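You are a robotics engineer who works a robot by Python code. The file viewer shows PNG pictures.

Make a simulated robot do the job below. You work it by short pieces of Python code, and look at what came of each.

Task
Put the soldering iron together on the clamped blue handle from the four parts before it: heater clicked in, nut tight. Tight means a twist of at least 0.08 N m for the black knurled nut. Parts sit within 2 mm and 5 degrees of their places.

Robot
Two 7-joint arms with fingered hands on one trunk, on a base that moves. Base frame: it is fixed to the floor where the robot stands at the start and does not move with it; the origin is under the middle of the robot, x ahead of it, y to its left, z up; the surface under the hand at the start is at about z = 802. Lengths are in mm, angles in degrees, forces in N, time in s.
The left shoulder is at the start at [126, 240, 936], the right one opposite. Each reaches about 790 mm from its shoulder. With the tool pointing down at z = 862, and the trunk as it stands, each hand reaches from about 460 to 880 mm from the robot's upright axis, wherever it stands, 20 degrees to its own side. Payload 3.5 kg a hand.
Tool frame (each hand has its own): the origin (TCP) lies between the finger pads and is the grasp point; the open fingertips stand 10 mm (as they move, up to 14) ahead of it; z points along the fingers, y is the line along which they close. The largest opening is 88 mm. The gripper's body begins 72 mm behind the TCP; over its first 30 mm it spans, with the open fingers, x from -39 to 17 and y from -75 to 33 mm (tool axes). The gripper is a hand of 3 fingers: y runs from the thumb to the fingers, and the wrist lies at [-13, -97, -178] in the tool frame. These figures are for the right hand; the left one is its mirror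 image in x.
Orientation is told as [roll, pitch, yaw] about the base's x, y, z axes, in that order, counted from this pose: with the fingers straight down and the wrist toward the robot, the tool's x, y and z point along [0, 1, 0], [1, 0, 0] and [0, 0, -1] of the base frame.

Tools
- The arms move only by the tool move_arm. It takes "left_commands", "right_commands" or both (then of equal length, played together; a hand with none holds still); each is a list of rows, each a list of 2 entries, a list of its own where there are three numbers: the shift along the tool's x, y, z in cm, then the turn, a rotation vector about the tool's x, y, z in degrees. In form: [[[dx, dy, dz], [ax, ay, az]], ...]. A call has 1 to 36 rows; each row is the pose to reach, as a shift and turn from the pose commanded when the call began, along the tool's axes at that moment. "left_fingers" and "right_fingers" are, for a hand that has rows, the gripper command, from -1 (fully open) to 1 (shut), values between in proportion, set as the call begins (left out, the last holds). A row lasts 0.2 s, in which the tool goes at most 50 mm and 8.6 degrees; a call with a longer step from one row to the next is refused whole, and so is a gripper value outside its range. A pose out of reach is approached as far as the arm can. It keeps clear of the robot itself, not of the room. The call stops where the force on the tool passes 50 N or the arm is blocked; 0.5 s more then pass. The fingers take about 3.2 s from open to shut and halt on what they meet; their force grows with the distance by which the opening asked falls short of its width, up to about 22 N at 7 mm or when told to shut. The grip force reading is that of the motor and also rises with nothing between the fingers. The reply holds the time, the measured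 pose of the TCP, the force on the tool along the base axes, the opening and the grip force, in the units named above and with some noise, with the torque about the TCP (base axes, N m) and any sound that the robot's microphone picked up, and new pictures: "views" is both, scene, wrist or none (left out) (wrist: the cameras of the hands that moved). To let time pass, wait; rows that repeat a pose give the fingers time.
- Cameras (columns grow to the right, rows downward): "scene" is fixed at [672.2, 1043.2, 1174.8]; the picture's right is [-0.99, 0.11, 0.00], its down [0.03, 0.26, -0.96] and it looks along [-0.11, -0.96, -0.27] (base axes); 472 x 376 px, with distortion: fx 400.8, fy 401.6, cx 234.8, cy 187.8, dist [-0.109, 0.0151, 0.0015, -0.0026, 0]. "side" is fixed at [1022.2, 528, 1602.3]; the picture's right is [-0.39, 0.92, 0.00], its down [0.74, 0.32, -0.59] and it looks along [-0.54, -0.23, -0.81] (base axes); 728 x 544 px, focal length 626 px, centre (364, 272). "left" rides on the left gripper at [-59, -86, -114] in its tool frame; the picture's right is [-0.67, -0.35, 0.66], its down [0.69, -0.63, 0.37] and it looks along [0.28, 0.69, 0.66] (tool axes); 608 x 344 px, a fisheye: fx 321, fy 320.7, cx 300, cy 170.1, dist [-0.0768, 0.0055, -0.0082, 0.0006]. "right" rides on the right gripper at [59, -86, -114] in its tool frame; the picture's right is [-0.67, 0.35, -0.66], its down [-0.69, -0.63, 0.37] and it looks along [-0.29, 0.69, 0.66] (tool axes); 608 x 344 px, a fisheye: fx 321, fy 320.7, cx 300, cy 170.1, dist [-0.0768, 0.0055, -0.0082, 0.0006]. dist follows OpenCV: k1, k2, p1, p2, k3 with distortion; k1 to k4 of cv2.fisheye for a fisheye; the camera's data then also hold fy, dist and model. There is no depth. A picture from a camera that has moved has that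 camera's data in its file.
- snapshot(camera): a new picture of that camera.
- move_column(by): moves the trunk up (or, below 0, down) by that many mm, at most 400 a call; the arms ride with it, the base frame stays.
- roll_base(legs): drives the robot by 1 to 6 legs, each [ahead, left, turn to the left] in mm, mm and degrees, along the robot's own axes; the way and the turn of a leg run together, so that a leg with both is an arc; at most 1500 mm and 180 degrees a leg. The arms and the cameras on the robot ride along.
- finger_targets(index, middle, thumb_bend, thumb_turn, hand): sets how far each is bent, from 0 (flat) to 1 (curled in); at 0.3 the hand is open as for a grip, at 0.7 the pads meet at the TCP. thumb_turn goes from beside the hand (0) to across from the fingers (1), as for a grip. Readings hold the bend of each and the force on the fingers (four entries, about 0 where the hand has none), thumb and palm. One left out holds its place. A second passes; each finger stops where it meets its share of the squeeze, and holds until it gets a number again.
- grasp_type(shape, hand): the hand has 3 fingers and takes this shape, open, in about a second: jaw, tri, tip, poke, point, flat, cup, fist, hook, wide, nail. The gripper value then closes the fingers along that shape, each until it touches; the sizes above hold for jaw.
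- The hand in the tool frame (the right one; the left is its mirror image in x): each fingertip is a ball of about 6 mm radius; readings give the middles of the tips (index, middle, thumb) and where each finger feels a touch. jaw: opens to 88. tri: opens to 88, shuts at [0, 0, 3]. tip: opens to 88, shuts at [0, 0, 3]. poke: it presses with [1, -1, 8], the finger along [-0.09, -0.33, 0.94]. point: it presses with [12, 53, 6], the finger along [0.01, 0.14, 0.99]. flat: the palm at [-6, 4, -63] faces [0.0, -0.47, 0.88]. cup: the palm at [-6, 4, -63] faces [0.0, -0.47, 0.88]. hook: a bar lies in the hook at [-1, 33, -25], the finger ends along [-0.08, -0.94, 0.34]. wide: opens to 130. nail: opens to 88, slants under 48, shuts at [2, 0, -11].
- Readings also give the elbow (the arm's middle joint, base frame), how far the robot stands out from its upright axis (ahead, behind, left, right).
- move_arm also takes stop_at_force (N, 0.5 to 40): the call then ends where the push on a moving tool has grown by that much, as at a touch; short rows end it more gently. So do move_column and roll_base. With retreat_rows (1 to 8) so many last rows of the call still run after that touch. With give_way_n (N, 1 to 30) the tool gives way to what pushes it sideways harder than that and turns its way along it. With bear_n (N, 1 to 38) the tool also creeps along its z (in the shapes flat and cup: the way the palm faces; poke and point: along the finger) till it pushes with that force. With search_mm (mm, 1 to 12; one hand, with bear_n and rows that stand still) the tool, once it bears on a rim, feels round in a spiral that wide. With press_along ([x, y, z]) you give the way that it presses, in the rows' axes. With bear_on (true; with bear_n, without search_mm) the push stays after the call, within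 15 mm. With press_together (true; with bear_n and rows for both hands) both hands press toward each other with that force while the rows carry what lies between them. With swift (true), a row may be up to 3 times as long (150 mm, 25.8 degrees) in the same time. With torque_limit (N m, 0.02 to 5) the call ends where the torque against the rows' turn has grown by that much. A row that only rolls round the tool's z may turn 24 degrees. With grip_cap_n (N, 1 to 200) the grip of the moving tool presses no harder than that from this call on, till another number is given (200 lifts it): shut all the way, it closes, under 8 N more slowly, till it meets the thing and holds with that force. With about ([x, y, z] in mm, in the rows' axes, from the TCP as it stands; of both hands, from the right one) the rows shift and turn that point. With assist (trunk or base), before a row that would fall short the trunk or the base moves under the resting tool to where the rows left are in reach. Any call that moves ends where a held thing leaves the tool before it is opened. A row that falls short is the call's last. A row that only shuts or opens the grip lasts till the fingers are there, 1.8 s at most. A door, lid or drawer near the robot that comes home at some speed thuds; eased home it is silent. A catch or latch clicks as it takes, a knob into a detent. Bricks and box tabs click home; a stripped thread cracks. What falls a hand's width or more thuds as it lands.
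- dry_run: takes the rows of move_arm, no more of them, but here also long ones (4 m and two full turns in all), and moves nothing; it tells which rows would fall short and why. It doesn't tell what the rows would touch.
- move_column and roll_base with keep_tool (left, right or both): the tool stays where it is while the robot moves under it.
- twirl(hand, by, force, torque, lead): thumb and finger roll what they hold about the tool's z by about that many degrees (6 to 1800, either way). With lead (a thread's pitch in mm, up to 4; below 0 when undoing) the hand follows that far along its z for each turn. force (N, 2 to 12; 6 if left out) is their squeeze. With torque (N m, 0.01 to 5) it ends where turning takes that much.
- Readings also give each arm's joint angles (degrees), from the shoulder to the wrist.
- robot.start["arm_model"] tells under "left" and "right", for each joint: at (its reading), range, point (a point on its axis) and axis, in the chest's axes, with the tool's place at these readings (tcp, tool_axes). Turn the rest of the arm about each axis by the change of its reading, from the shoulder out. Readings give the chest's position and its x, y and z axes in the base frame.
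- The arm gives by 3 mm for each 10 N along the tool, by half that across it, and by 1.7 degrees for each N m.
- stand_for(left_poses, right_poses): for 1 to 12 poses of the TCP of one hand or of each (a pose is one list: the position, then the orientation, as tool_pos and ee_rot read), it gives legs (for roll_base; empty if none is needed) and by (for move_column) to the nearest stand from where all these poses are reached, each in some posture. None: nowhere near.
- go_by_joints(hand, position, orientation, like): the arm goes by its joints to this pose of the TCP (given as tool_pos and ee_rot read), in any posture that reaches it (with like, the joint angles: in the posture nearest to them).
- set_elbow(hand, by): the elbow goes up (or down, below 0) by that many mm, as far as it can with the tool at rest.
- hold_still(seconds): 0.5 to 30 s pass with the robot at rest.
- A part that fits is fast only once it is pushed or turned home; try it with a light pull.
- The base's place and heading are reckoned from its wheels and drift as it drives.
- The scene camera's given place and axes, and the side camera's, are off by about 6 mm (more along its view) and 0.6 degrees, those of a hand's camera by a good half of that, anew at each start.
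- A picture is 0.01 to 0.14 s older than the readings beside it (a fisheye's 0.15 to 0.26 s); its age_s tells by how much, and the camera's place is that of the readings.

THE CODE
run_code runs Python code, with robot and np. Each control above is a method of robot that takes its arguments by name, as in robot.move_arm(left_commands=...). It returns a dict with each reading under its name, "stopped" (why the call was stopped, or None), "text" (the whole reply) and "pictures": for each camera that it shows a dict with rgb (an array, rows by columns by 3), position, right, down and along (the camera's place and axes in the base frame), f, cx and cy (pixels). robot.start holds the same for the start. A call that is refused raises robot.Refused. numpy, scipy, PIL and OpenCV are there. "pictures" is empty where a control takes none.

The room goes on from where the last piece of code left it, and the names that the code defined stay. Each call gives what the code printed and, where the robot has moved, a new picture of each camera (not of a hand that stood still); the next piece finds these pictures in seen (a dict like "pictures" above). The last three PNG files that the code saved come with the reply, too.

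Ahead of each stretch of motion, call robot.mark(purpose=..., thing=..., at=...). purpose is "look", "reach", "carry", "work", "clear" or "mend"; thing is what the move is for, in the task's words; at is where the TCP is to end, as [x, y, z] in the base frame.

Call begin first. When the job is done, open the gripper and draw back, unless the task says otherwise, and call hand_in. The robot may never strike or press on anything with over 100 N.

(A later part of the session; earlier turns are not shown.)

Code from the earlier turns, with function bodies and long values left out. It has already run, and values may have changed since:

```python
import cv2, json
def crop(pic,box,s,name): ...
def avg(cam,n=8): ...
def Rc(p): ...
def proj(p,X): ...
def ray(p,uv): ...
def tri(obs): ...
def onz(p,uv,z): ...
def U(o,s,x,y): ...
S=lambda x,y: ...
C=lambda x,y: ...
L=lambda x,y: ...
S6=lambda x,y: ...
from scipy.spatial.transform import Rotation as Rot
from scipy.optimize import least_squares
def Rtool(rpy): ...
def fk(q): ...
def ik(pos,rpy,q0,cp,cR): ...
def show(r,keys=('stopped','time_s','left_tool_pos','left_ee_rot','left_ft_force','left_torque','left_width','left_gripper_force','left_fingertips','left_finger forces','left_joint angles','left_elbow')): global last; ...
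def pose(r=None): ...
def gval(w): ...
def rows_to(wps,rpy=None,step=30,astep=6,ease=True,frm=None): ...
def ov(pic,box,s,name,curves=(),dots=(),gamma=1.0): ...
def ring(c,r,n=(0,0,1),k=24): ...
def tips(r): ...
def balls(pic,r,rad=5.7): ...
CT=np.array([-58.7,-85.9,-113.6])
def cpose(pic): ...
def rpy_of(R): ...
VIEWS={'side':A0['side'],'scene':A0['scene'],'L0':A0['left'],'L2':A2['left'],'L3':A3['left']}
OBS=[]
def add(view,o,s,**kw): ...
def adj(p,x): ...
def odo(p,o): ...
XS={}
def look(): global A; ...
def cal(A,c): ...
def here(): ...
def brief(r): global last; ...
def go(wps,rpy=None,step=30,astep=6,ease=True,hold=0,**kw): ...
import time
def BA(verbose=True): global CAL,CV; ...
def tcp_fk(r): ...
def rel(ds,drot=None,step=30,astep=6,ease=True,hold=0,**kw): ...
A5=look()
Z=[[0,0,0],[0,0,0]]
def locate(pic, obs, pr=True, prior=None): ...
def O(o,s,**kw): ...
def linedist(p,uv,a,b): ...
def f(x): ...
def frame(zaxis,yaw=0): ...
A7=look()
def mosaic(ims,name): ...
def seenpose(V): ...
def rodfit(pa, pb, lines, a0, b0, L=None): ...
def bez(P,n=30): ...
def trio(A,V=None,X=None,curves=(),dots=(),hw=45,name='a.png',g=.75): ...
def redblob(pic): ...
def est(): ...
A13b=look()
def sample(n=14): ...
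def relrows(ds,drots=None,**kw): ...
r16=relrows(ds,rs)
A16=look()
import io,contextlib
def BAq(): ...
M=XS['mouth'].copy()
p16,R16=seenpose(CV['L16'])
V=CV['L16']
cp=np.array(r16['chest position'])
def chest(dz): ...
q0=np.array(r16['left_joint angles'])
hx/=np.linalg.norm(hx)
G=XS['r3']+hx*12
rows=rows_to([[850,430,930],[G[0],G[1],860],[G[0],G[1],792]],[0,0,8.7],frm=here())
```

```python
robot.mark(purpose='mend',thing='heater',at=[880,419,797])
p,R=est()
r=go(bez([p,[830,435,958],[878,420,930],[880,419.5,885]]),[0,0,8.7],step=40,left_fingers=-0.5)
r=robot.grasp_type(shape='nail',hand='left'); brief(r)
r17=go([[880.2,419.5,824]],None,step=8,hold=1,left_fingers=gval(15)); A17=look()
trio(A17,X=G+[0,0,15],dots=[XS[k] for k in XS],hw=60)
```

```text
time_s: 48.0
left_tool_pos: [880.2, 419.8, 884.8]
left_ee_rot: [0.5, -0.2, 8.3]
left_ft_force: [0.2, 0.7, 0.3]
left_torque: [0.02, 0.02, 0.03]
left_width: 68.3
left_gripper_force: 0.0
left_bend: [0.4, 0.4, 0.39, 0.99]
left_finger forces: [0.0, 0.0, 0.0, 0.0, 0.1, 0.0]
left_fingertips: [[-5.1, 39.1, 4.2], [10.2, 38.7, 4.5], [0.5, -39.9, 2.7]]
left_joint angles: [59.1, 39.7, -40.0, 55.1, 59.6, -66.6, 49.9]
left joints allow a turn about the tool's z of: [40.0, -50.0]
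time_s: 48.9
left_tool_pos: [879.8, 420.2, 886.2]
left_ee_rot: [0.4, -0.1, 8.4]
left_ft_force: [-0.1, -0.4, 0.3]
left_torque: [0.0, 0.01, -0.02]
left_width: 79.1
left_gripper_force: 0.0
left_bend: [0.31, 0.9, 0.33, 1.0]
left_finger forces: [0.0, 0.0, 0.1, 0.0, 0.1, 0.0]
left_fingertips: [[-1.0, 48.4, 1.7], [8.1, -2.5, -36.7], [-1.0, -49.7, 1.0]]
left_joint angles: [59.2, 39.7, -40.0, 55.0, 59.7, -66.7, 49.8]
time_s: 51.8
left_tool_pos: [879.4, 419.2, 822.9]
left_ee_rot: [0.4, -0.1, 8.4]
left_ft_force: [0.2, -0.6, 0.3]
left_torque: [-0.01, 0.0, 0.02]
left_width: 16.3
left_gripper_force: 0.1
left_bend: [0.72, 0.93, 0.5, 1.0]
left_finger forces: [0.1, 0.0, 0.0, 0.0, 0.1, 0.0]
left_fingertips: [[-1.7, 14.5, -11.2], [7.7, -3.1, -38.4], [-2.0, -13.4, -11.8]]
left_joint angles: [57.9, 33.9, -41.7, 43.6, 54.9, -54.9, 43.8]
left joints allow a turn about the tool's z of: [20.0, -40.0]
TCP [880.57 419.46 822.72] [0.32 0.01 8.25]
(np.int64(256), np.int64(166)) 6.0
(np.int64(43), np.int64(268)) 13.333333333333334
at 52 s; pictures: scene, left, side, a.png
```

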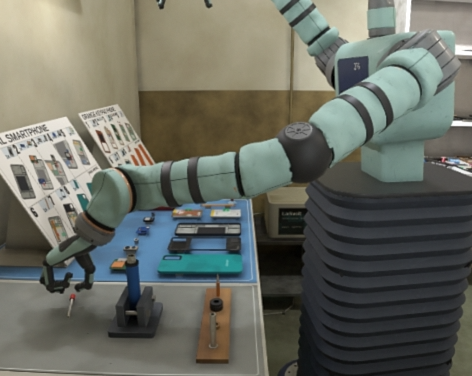

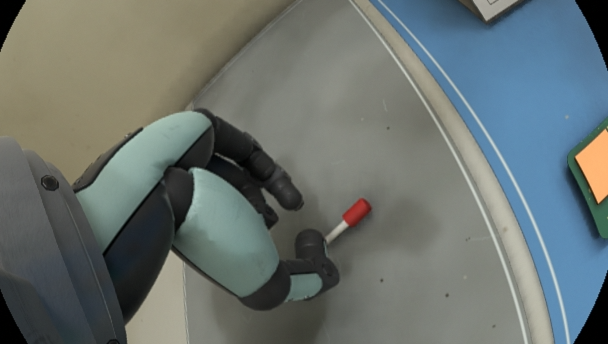

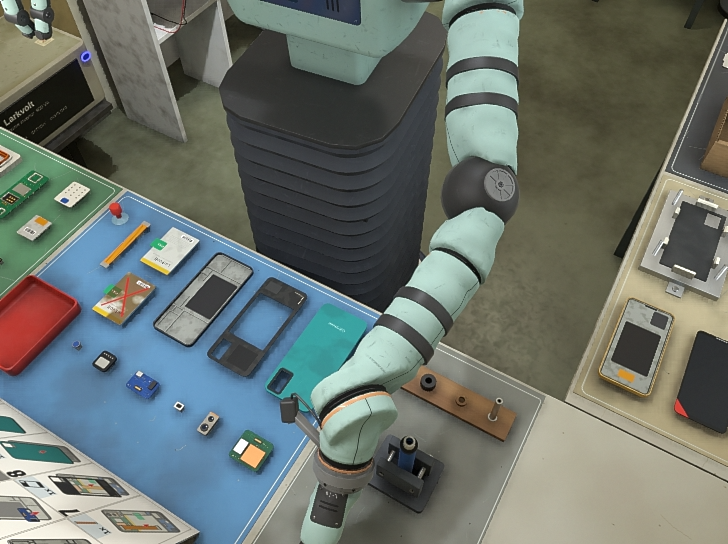

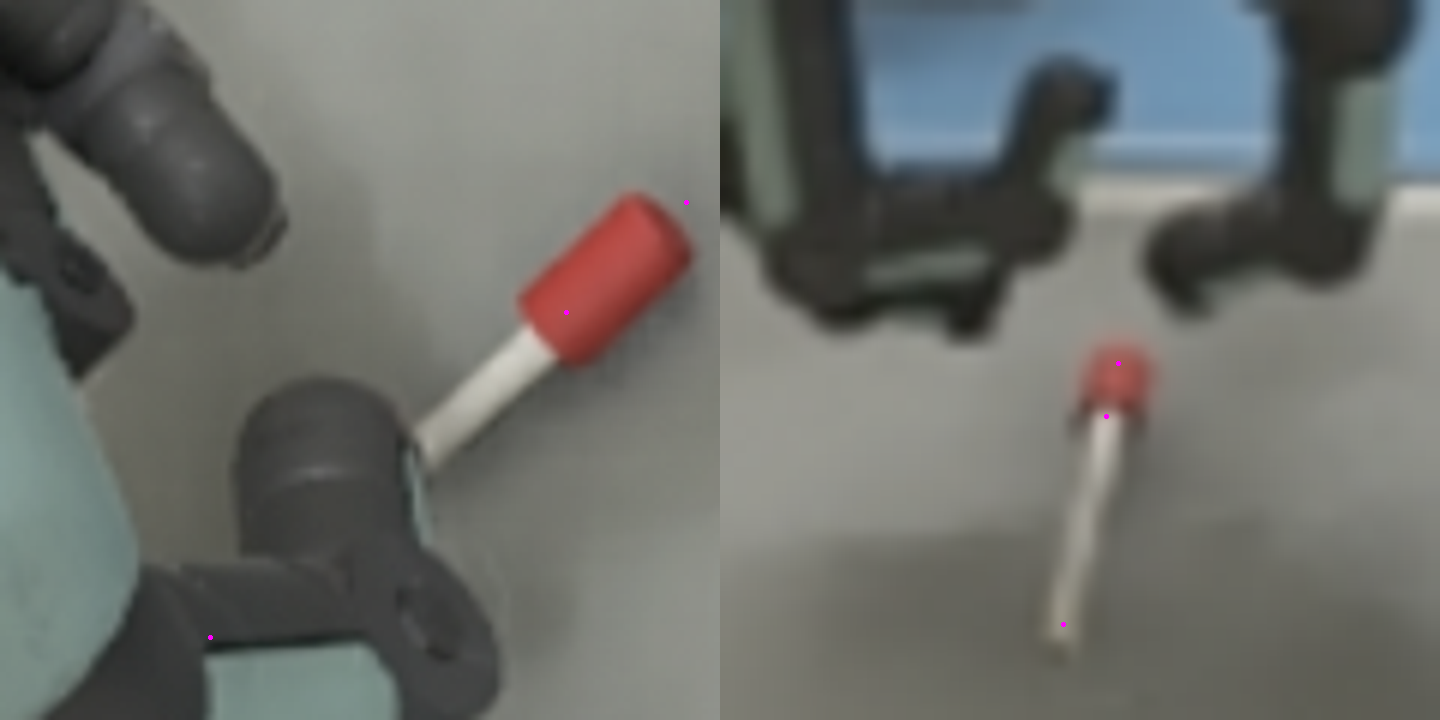

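```python
A17=look()
V=cal(A17,'left')
ov(V,(255,165,385,305),8,'a.png',gamma=.55)
def sharp(p):
    q=dict(p); a=p['rgb'].astype(float); q['rgb']=np.clip(a+1.2*(a-cv2.GaussianBlur(a,(0,0),0.9)),0,255).astype(np.uint8); return q
mosaic([ov(sharp(A17['scene']),(42,265,100,305),12,None,gamma=.6),ov(sharp(A5['scene']),(186,278,240,318),12,None,gamma=.6)],'b.png')
mosaic([ov(A17['left'],(270,180,315,225),12,None,gamma=.5),ov(A7['left'],(335,295,380,340),12,None,gamma=.5),ov(A13b['left'],(305,225,345,270),12,None,gamma=.5)],'c.png')
V17,p17,R17=locate(A17['left'],O((256,166),6,r3=(548,335),e3=(665,226)),prior=(np.array(r17['left_tool_pos']),.9))
for k in('h3','r3','e3'): print(k,R17.T@(XS[k]-p17))
```

```text
TCP [880.57 419.46 822.72] [0.32 0.01 8.25]
seen TCP [881.2  417.06 822.72] [ 0.26 -0.    8.21] res [-0.1 -0.1  0.3 -0.2  0.7 -0.8 -0.1]
h3 [36.1  -0.91 17.69]
r3 [-11.25  -0.46  16.26]
e3 [-25.2   -0.37  16.33]
at 52 s; pictures: a.png, b.png, c.png
```

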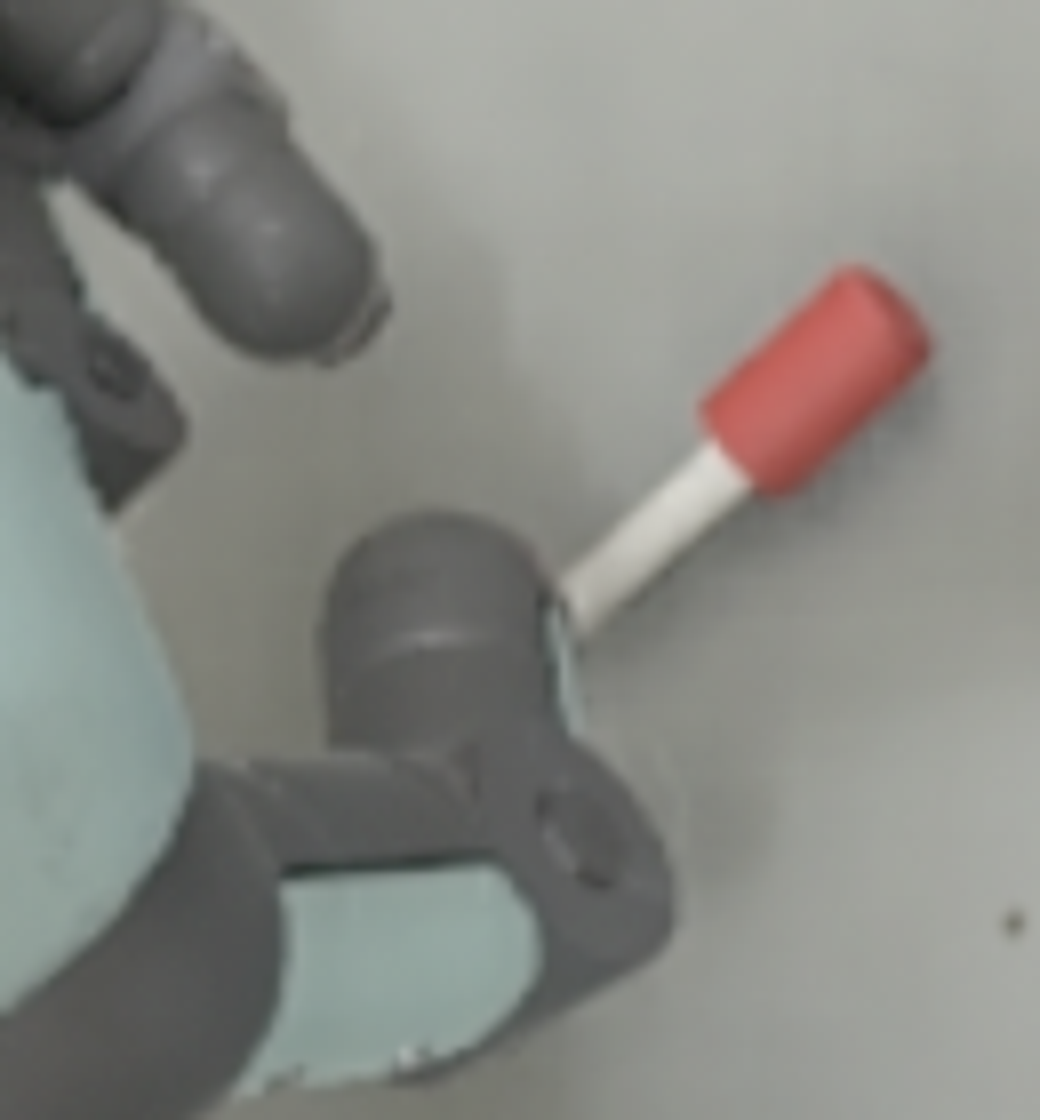

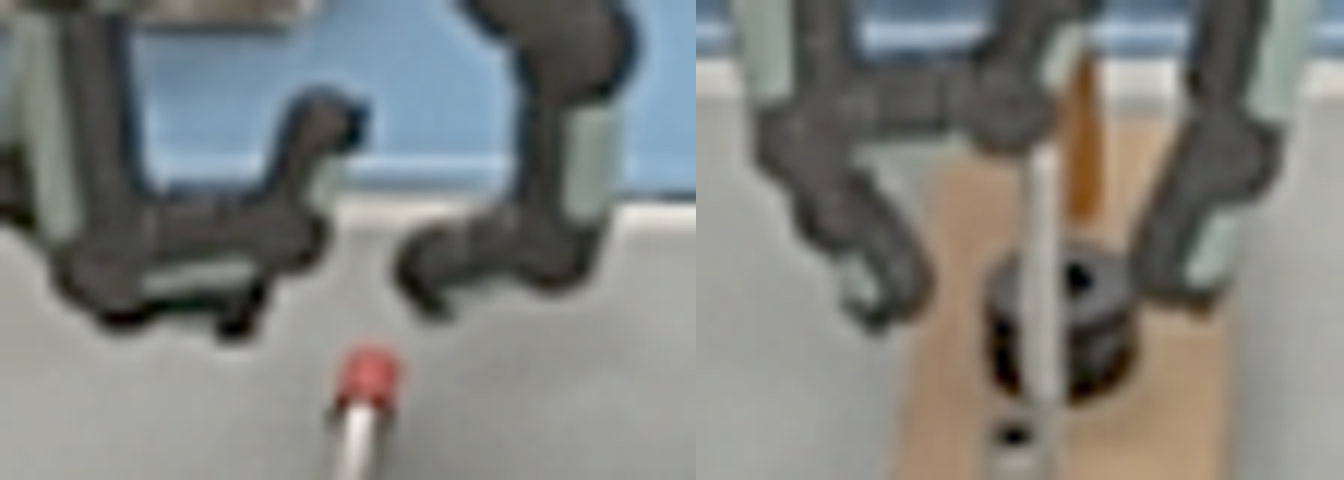

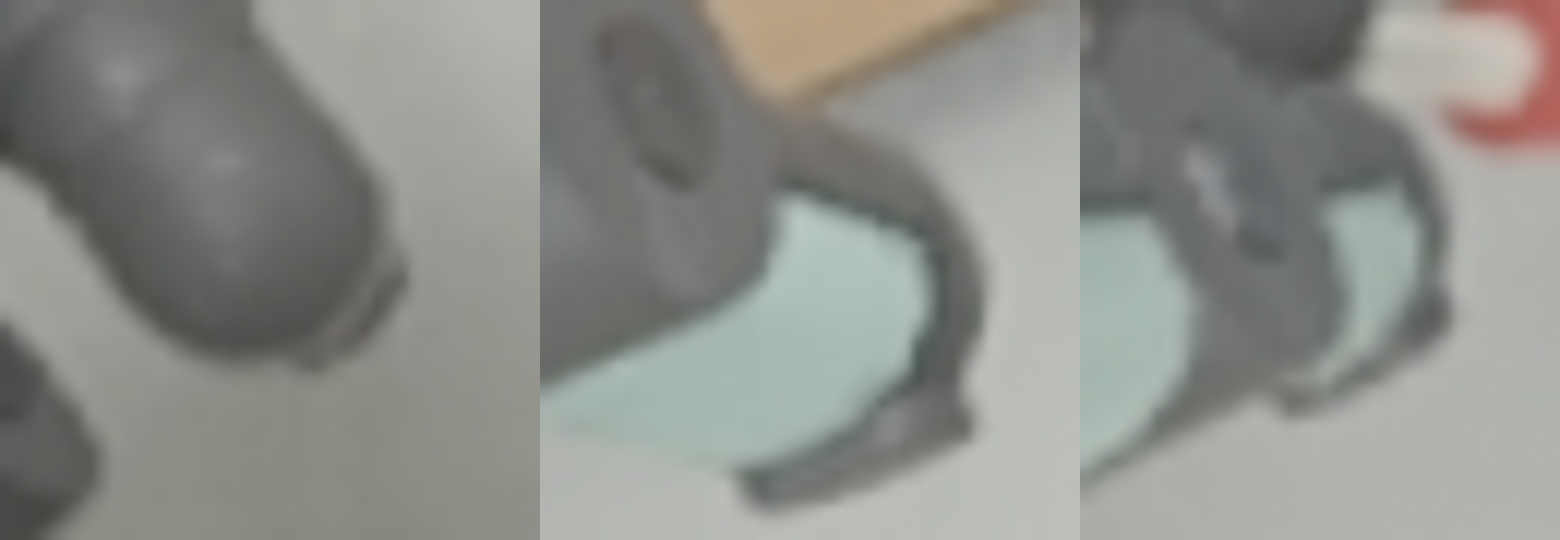

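```python
r=rel([R17@[0.5,-1.1,0]+[0,0,-21]],drot=[-0.3,0,0.3],step=10)
r18=robot.move_arm(left_commands=[Z]*3,bear_n=3); brief(r18); A18=look()
trio(A18,X=G+[0,0,8],dots=[XS[k] for k in XS],hw=55)
```

```text
time_s: 52.9
left_tool_pos: [881.1, 420.0, 801.4]
left_ee_rot: [0.0, -0.2, 8.6]
left_ft_force: [0.2, 0.5, 0.3]
left_torque: [0.01, 0.01, 0.02]
left_width: 16.3
left_gripper_force: 0.0
left_bend: [0.72, 0.93, 0.5, 1.0]
left_finger forces: [0.0, 0.0, 0.0, 0.0, 0.1, 0.0]
left_fingertips: [[-1.7, 14.5, -11.2], [7.7, -3.1, -38.4], [-2.0, -13.4, -11.8]]
left_joint angles: [58.1, 31.4, -41.9, 37.8, 54.2, -50.0, 40.8]
left joints allow a turn about the tool's z of: [10.0, -30.0]
time_s: 53.9
left_tool_pos: [881.2, 419.3, 797.0]
left_ee_rot: [-0.1, -0.1, 8.8]
left_ft_force: [0.7, 1.1, 1.1]
left_mean force: [0.22, -0.16, 0.35]
left_torque: [0.0, -0.04, 0.04]
left_width: 16.4
left_gripper_force: 0.0
left_bend: [0.72, 0.93, 0.5, 1.0]
left_finger forces: [0.9, 0.0, 0.1, 0.0, 0.0, 0.1]
left_fingertips: [[-1.7, 14.5, -11.2], [7.7, -3.1, -38.4], [-2.0, -13.4, -11.8]]
left_touch: [[-4.6, 11.4, -4.5], -, -]
left_joint angles: [58.3, 30.8, -42.0, 36.4, 54.1, -49.0, 40.1]
left joints allow a turn about the tool's z of: [10.0, -30.0]
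TCP [879.86 419.51 797.43] [-0.27 -0.07  8.77]
(np.int64(235), np.int64(160)) 6.545454545454546
(np.int64(46), np.int64(274)) 15.0
at 54 s; pictures: scene, left, side, a.png
```

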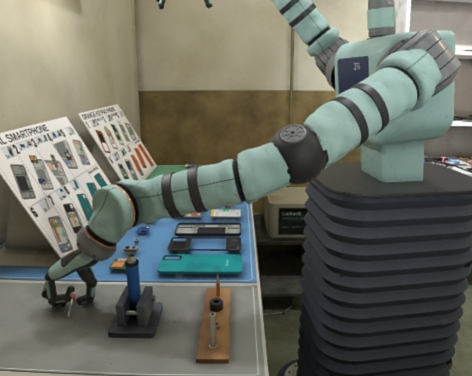

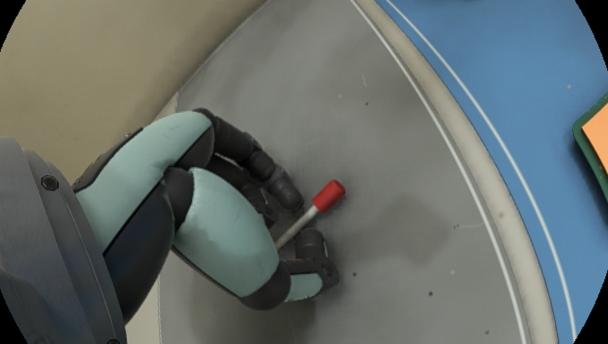

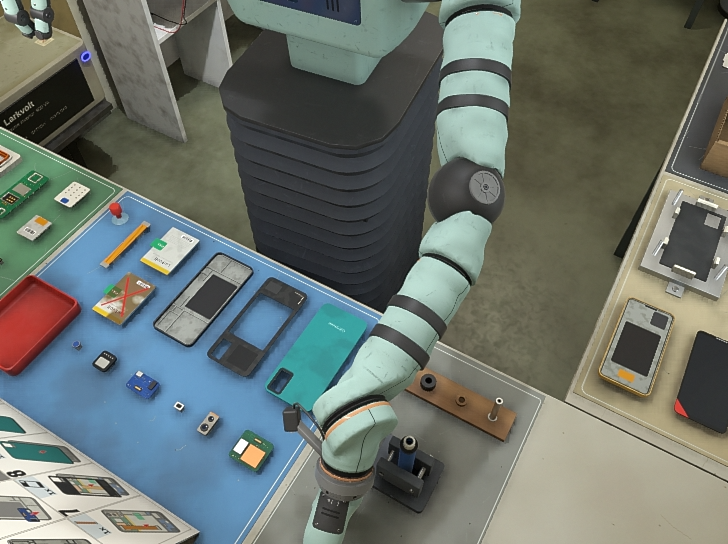

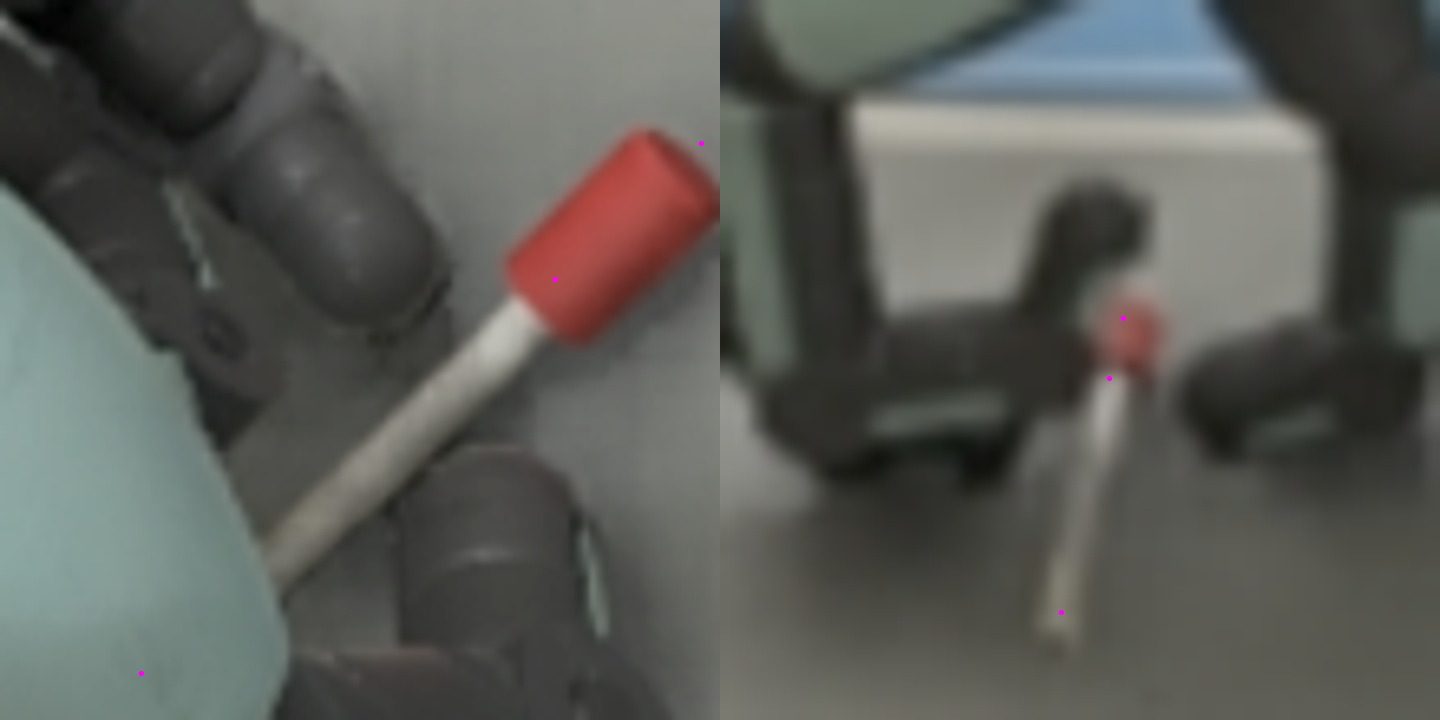

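```python
r19=robot.move_arm(left_commands=[Z]*3,bear_n=3,left_fingers=1,grip_cap_n=5); brief(r19); time.sleep(.5); A19=look()
trio(A19,X=G+[0,0,4],hw=60)
```

```text
time_s: 56.0
left_tool_pos: [880.1, 419.1, 797.5]
left_ee_rot: [-0.2, -0.1, 8.7]
left_ft_force: [-0.6, 0.5, 4.7]
left_mean force: [-0.25, 0.45, 3.56]
left_torque: [-0.02, 0.03, 0.02]
left_width: 0.0
left_gripper_force: 5.4
left_bend: [0.76, 0.99, 0.51, 1.0]
left_finger forces: [5.4, 0.0, 0.0, 0.1, 4.5, 0.0]
left_fingertips: [[-2.9, 3.6, -11.8], [6.3, -1.6, -48.2], [-1.4, -7.1, -11.7]]
left_touch: [[-4.4, 1.1, -8.9], -, [-2.6, -2.2, -9.7]]
left_joint angles: [58.4, 30.6, -42.0, 35.8, 54.2, -48.7, 39.6]
left joints allow a turn about the tool's z of: [10.0, -30.0]
TCP [879.91 418.86 797.04] [-0.3 -0.1  8.7]
(np.int64(234), np.int64(158)) 6.0
(np.int64(43), np.int64(273)) 13.333333333333334
at 56 s; pictures: scene, left, side, a.png
```

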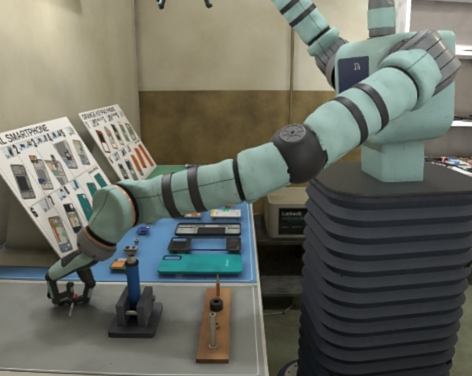

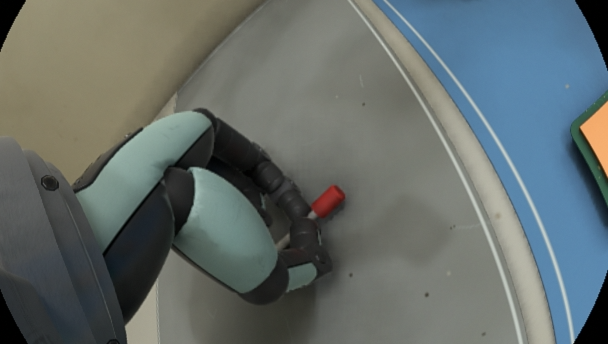

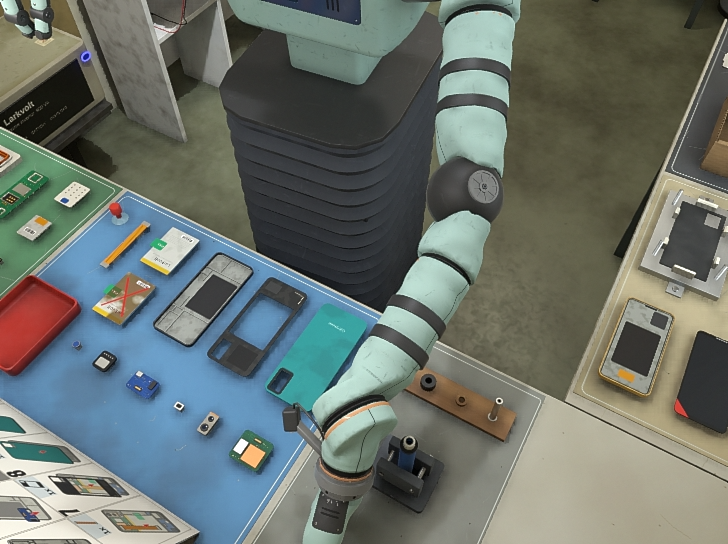

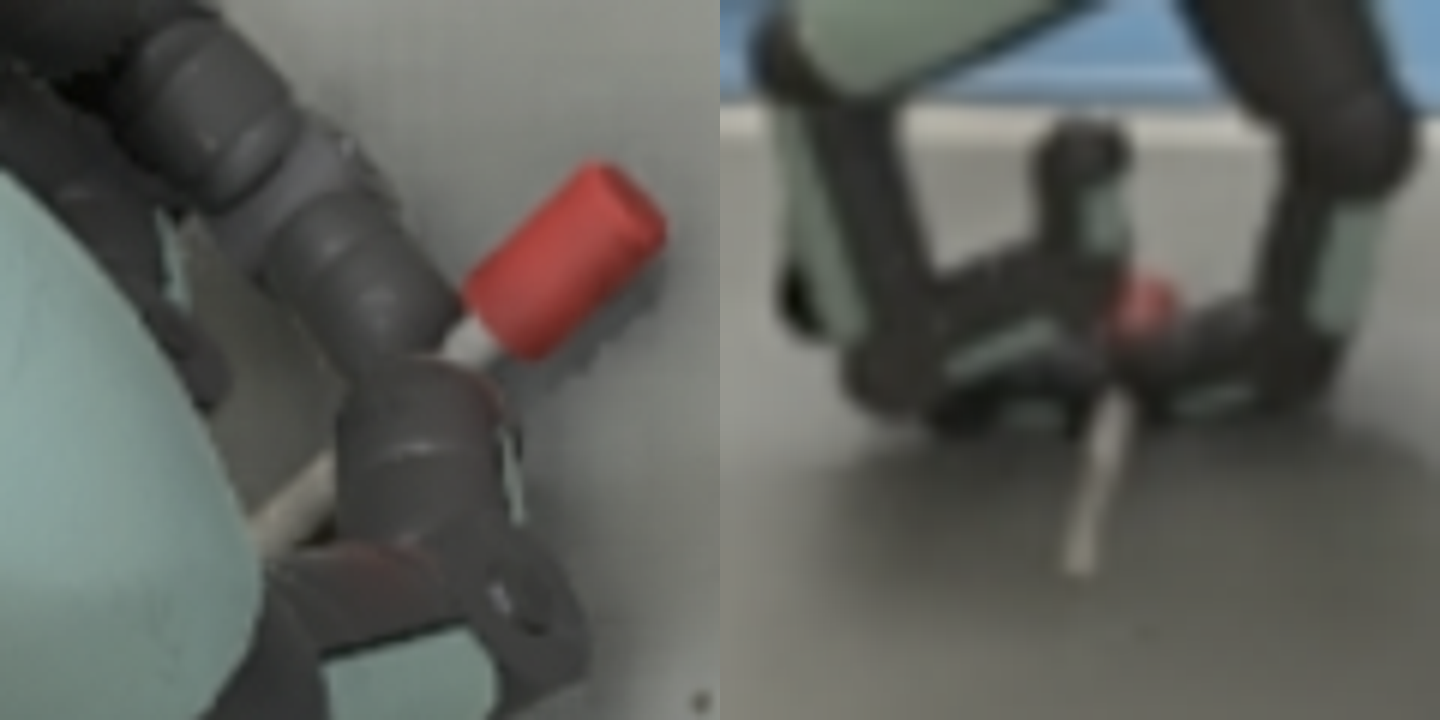

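```python
def redblob(pic,box=(295,165,375,235)):
    im=pic['rgb'][box[1]:box[3],box[0]:box[2]].astype(int); m=(im[...,0]>1.9*im[...,1])&(im[...,0]>60)&(np.abs(im[...,1]-im[...,2])<14)
    ys,xs=np.nonzero(m); return np.round((len(xs),xs.mean()+box[0],ys.mean()+box[1]) if len(xs) else (0,0,0),1)
def sample(n=10):
    print([redblob(robot.snapshot(camera='left')['pictures']['left']).tolist() for i in range(n)])
print(redblob(A19['left']))
r20=relrows([[0,0,8],[0,0,16]]); sample(); A20=look()
trio(A20,X=G+[0,0,18],hw=60)
```

```text
[592.  327.7 201. ]
time_s: 56.9
left_tool_pos: [878.3, 420.9, 811.8]
left_ee_rot: [-0.2, -0.1, 8.8]
left_ft_force: [0.6, -1.2, 0.1]
left_torque: [-0.01, 0.01, 0.01]
left_width: 0.0
left_gripper_force: 5.7
left_bend: [0.76, 1.0, 0.52, 1.0]
left_finger forces: [4.1, 0.1, 0.1, 0.1, 3.5, 0.1]
left_fingertips: [[-4.4, 2.7, -10.6], [6.3, -1.6, -48.2], [-2.7, -6.8, -12.4]]
left_touch: [[-3.3, 0.4, -7.8], -, [-4.0, -2.7, -7.7]]
left_joint angles: [57.4, 32.9, -41.3, 41.8, 54.1, -52.9, 43.2]
left joints allow a turn about the tool's z of: [20.0, -40.0]
[[567.0, 332.7, 204.7], [567.0, 332.8, 204.7], [566.0, 332.8, 204.7], [566.0, 332.8, 204.7], [565.0, 332.7, 204.7], [566.0, 332.8, 204.7], [566.0, 332.7, 204.7], [566.0, 332.8, 204.7], [568.0, 332.8, 204.7], [569.0, 332.7, 204.7]]
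TCP [879.68 420.73 811.28] [-0.1  -0.06  8.7 ]
(np.int64(238), np.int64(155)) 6.0
(np.int64(42), np.int64(266)) 13.333333333333334
at 57 s; pictures: scene, left, side, a.png
```

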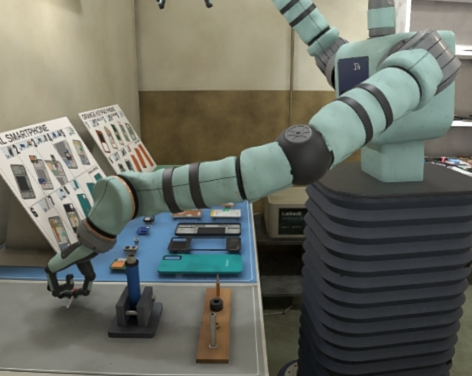

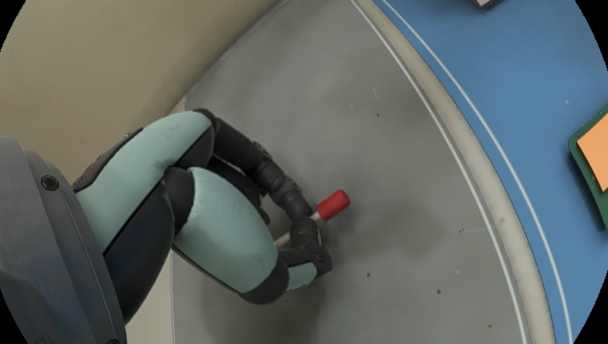

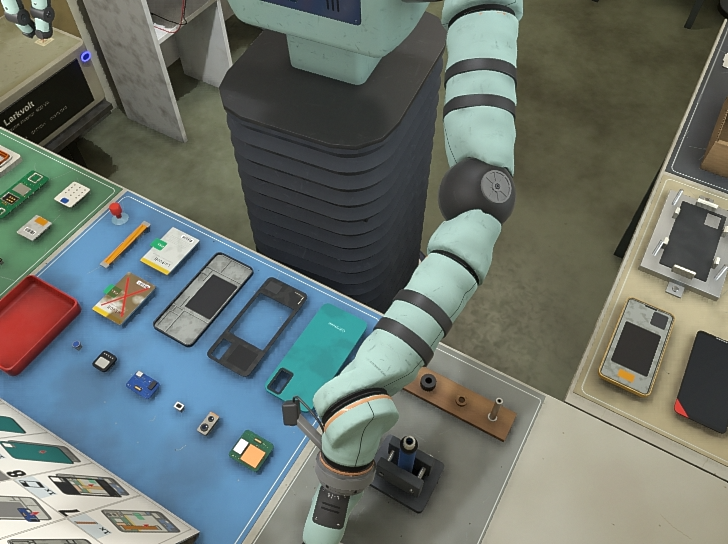

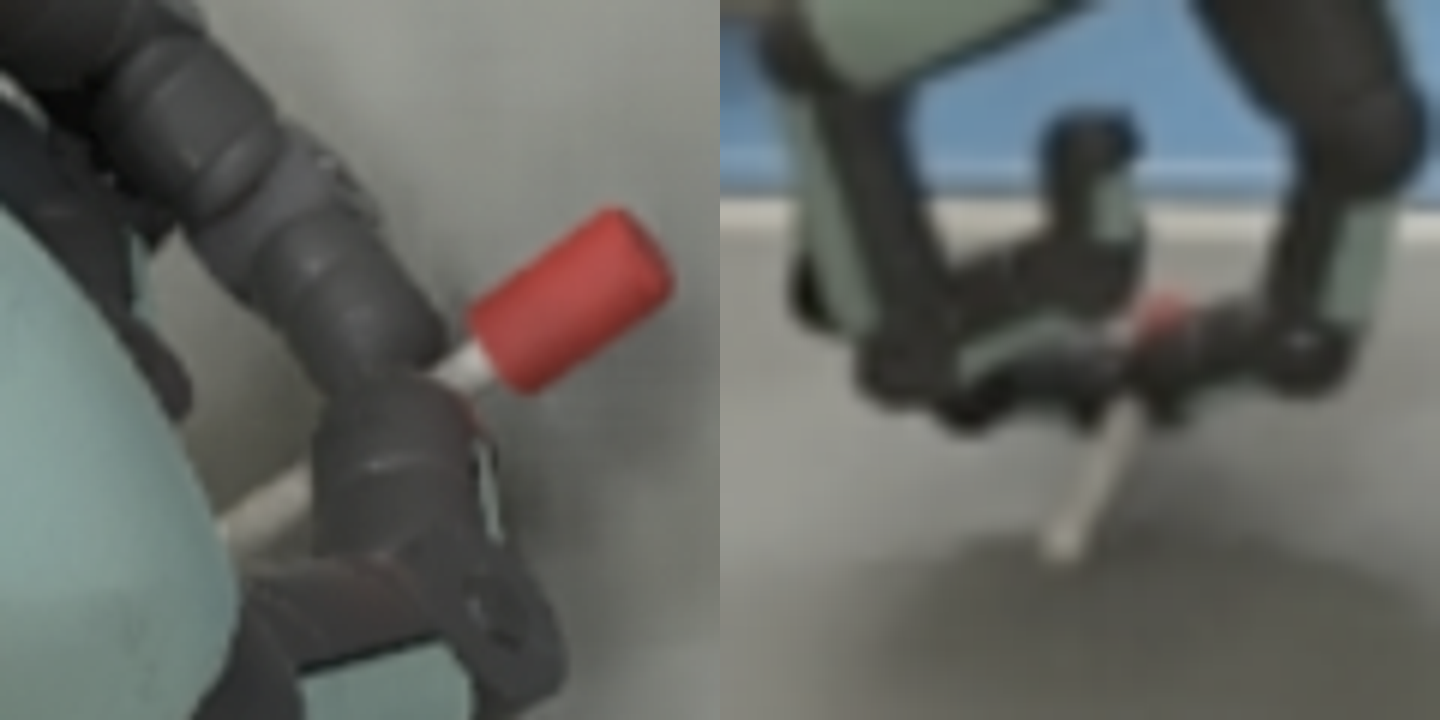

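```python
V20=cal(A20,'left'); off=np.array([0.8,-2.2,0]); V20['position']=V20['position']+off
p20,R20=seenpose(V20)
o=(238,155); so=(42,266); ss=40/3
e,t=rodfit([(V20,U(o,6,645,247),.5)],[(CV['scene'],U(so,ss,343,541),.4)],[(V20,U(o,6,497,352),.2),(V20,U(o,6,275,506),.3),(CV['scene'],U(so,ss,402,425),.4),(CV['scene'],U(so,ss,440,318),.6)],p20+R20@[-25,-2,-8],p20+R20@[36,2,-8],61.4)
et,tt=R20.T@(e-p20),R20.T@(t-p20); ut=(tt-et)/np.linalg.norm(tt-et); print(et,tt,ut,et+ut*22)
def upright(ut,Rnom):
    v=Rnom@ut; ax=np.cross(v,[0,0,1]); return Rot.from_rotvec(ax/np.linalg.norm(ax)*np.arccos(v[2])).as_matrix()@Rnom
Ru=upright(ut,Rtool([90,0,-55])); print(rpy_of(Ru))
tg=M+[0,0,15]-Ru@et; print(tg,'wrist',tg+Ru@[13,-97,-178],'cam',tg+Ru@CT)
```

```text
res [-0.7 -0.7 -0.9 -1.1 -1.  -2.7  3.1 -0.5 -0.5 -0.2  0.4 -0.1 -0.2  0.1  0.1] sd [3.46 2.08 4.94 1.21 2.55 1.59]
[-26.92  -9.9  -13.34] [33.55  0.22 -9.67] [0.98 0.16 0.06] [ -5.26  -6.28 -12.03]
[ 93.47  -9.49 -55.29]
[775.17 477.65 961.11] wrist [573.78 454.97 947.28] cam [642.78 475.88 882.37]
at 57 s; pictures: none, as the robot has not moved
```

```python
def f(x):
    e,t=p20+R20@x[:3],p20+R20@x[3:6]; d=np.array(x[6:9]); u=(x[3:6]-x[:3])/61.4; c=np.array([-3.5,-1.6,-8.3])
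    return np.r_[(proj(V20,e)[0]-U(o,6,645,247))/.5,(proj(CV['scene'],t+d)[0]-U(so,ss,343,541))/.4,linedist(V20,U(o,6,497,352),e,t)/.2,linedist(V20,U(o,6,275,506),e,t)/.3,
      linedist(CV['scene'],U(so,ss,402,425),e+d,t+d)/.4,(np.linalg.norm(t-e)-61.4)/.2,np.cross(c-x[:3],u)/.7,d/1.2]
s=least_squares(f,np.r_[-25,-2,-8,36,2,-8,0,0,0]); print(s.x,s.fun.round(1))
et,tt=s.x[:3],s.x[3:6]; ut=(tt-et)/np.linalg.norm(tt-et)
Ru=upright(ut,Rtool([90,0,-55])); print(rpy_of(Ru))
tg=M+[0,0,16]-Ru@et; print(tg)
HP=np.array([[13,-97,-178,55],[-59,-86,-114,28],[13,-52,-115,46],[5,-15,-85,28],[0,25,-55,22],[0,25,-15,16],[0,-22,-12,10],[0,0,-10,10],[*et,5],[*tt,3]],float)
def pathrows(path,Rend,n,p0,R0_,rw=(0,1)):
    W=np.vstack([p0,path]); s=np.r_[0,np.cumsum(np.linalg.norm(np.diff(W,axis=0),axis=1))]
    rv=Rot.from_matrix(R0_.T@Rend).as_rotvec(degrees=True); rows=[]; poses=[]
    sm=lambda u:u*u*(3-2*u)
    for i in range(1,n+1):
        u=sm(i/n); v=sm(np.clip((i/n-rw[0])/(rw[1]-rw[0]),0,1))
        p=np.array([np.interp(u*s[-1],s,W[:,j]) for j in range(3)])
        rows.append([(R0_.T@(p-p0)/10).tolist(),(rv*v).tolist()]); poses.append((p,R0_@Rot.from_rotvec(rv*v,degrees=True).as_matrix()))
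    return rows,poses
def clear(poses,HP,top=917):
    out=[]
    for p,R in poses:
        X=p+HP[:,:3]@R.T; d=[]
        for c,rad,zt in ((M,11,top),(M,55,850),(XS['sl_top'],5,862),(XS['tip_top'],4,852)):
            d.append((np.hypot(np.maximum(0,np.linalg.norm(X[:,:2]-c[:2],axis=1)-rad),np.maximum(0,X[:,2]-zt))-HP[:,3]).min())
        out.append(round(min(d)))
    return out
p,R=est()
rows,poses=pathrows(bez([p,p+[0,0,120],tg+[75,-40,30],tg]),Ru,26,p,R,(0.12,1))
print(clear(poses,HP)); print(robot.dry_run(left_commands=rows)['text'])
```

```text
[-24.57  -4.27  -5.65  36.3    0.97 -11.7   -1.79   0.02  -1.09] [-0.1 -0.1 -0.1 -0.1 -0.  -0.   0.5 -0.  -0.1 -0.8 -1.2 -1.5  0.  -0.9]
[ 84.33  -4.9  -54.76]
[770.45 478.11 957.35]
[24, 24, 25, 27, 30, 33, 38, 44, 50, 56, 62, 67, 67, 62, 57, 52, 48, 43, 38, 29, 22, 17, 14, 13, 12, 11]
every row is in reach
left fingertips at the last pose, as now bent (base frame): [[765.0, 468.0, 955.0], [731.0, 452.0, 969.0], [757.0, 475.0, 956.0]]
at 57 s; pictures: scene, side
```

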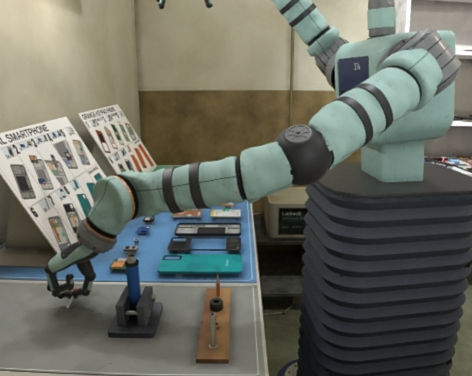

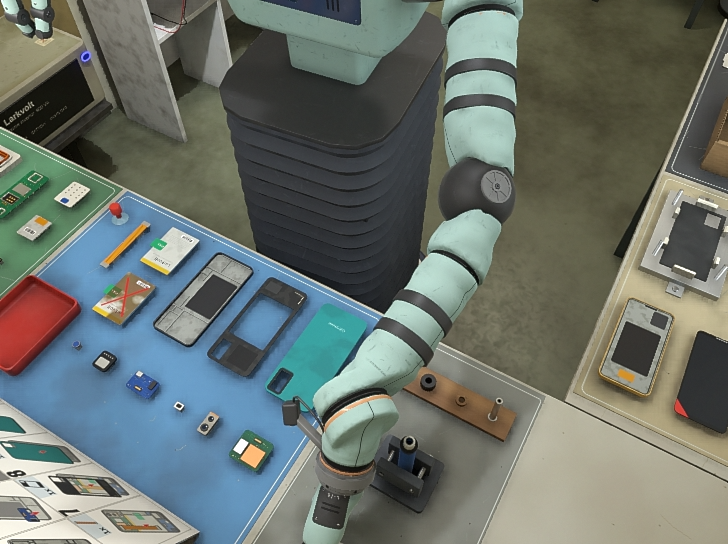

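```python
robot.mark(purpose='carry',thing='heater',at=(tg-[0,0,28]).round().tolist())
r21=robot.move_arm(left_commands=rows); brief(r21); time.sleep(.5); sample(4); A21=look()
def three(A,V,X,curves=(),dots=(),hw=(70,30,36),g=.75,W=(980,720,720)):
    ims=[]
    for v,h,w_ in zip((V,cal(A,'scene'),cal(A,'side')),hw,W):
        u,w=[int(i) for i in proj(v,X)[0].round()]; box=(u-h,w-h,u+h,w+h); s=w_/(2*h); print(box[:2],s)
        ims.append(ov(v,box,s,None,curves,dots,gamma=g))
    ims[0].save('a.png'); mosaic(ims[1:],'b.png')
three(A21,cal(A21,'left'),M+[0,0,35],dots=[M])
```

```text
time_s: 62.4
left_tool_pos: [770.3, 476.2, 959.0]
left_ee_rot: [84.3, -4.6, -54.7]
left_ft_force: [0.8, 0.3, -0.5]
left_torque: [0.01, -0.01, 0.0]
left_width: 0.0
left_gripper_force: 5.3
left_bend: [0.76, 1.0, 0.52, 1.0]
left_finger forces: [4.7, 0.0, 0.0, 0.0, 4.3, 0.0]
left_fingertips: [[-2.9, 2.6, -10.5], [6.3, -1.6, -48.2], [-2.7, -8.5, -12.0]]
left_touch: [[-0.6, -0.6, -7.0], -, [-2.0, -3.3, -9.5]]
left_joint angles: [33.0, 70.8, -55.9, 106.3, -31.8, -52.1, 50.5]
left joints allow a turn about the tool's z of: [240.0, -140.0]
[[456.0, 332.7, 205.7], [454.0, 332.7, 205.8], [493.0, 333.1, 205.2], [492.0, 333.1, 205.2]]
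TCP [770.37 476.34 957.61] [ 84.19  -4.65 -54.79]
(244, 152) 7.0
(99, 203) 12.0
(375, 393) 10.0
at 62 s; pictures: scene, left, side, a.png, b.png
```

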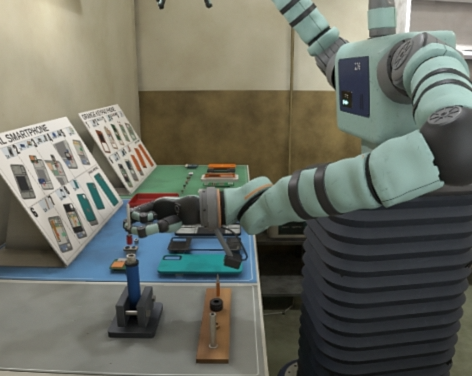

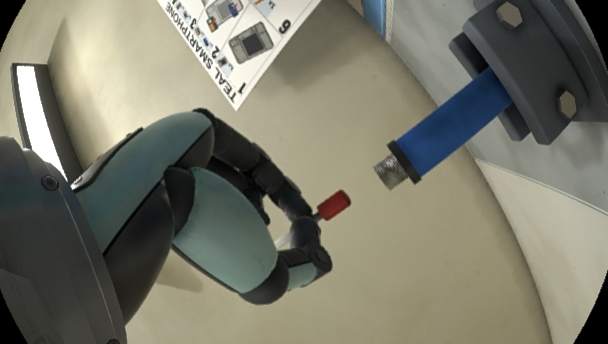

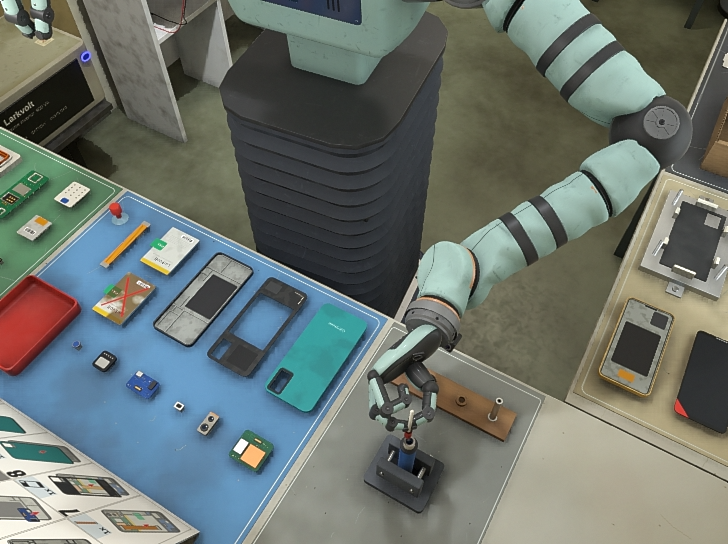

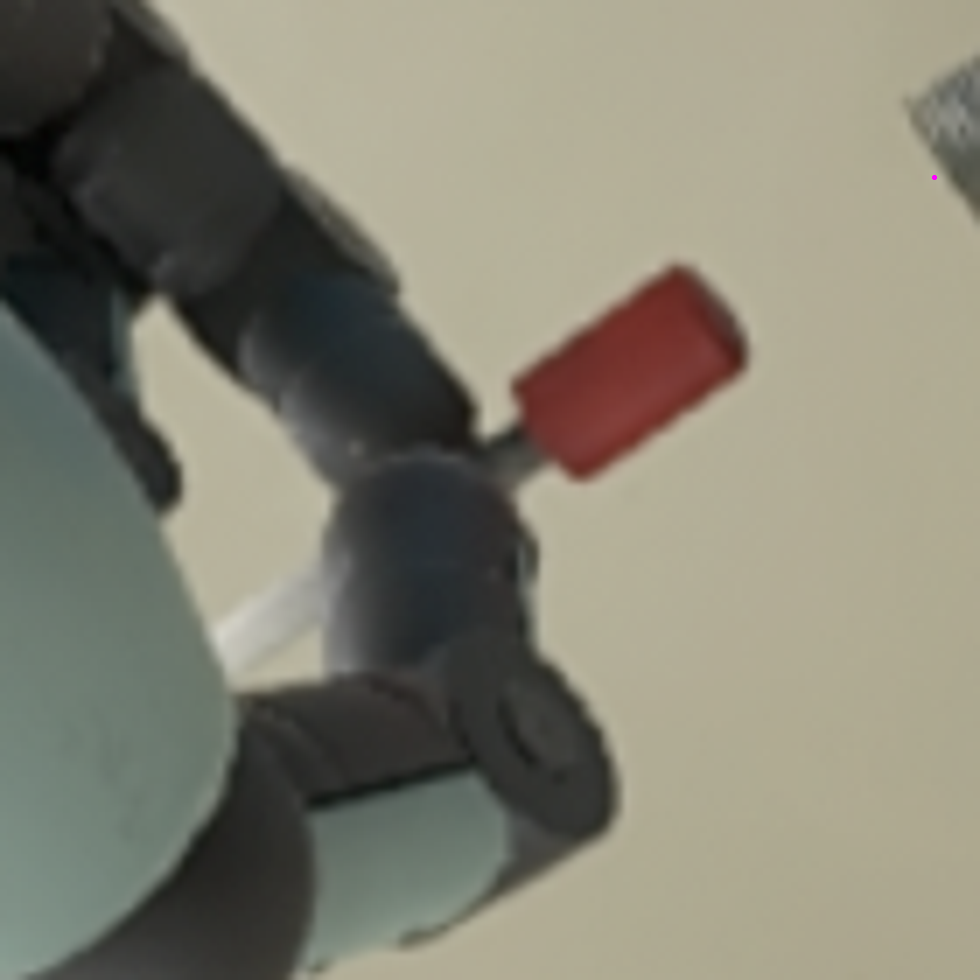

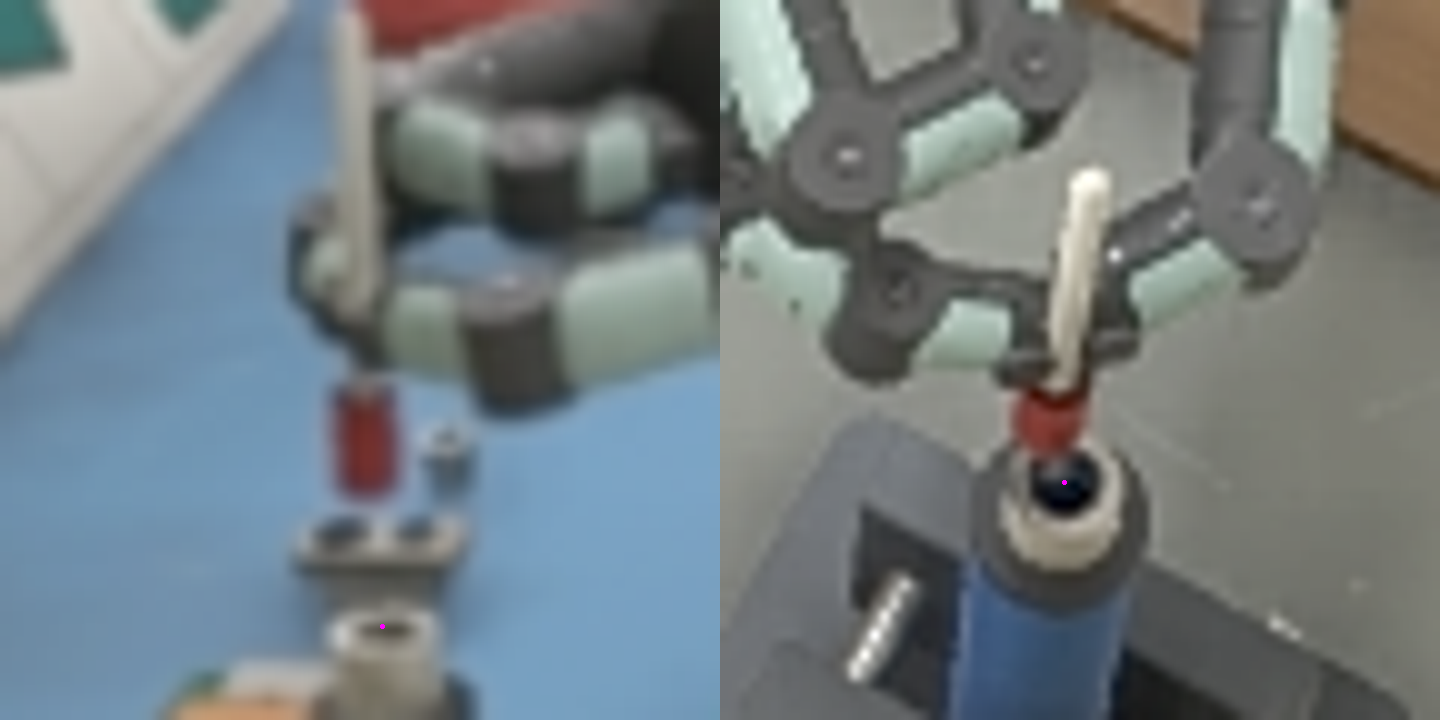

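```python
V=cal(A21,'left')
ov(V,(310,130,430,230),11,'a.png',curves=[ring(M,7),ring(M-[0,0,10],7)],gamma=.8)
mosaic([ov(cal(A21,'scene'),(117,200,143,266),15,None),ov(cal(A21,'side'),(395,403,425,455),19,None)],'b.png')
```

```text
at 62 s; pictures: a.png, b.png
```

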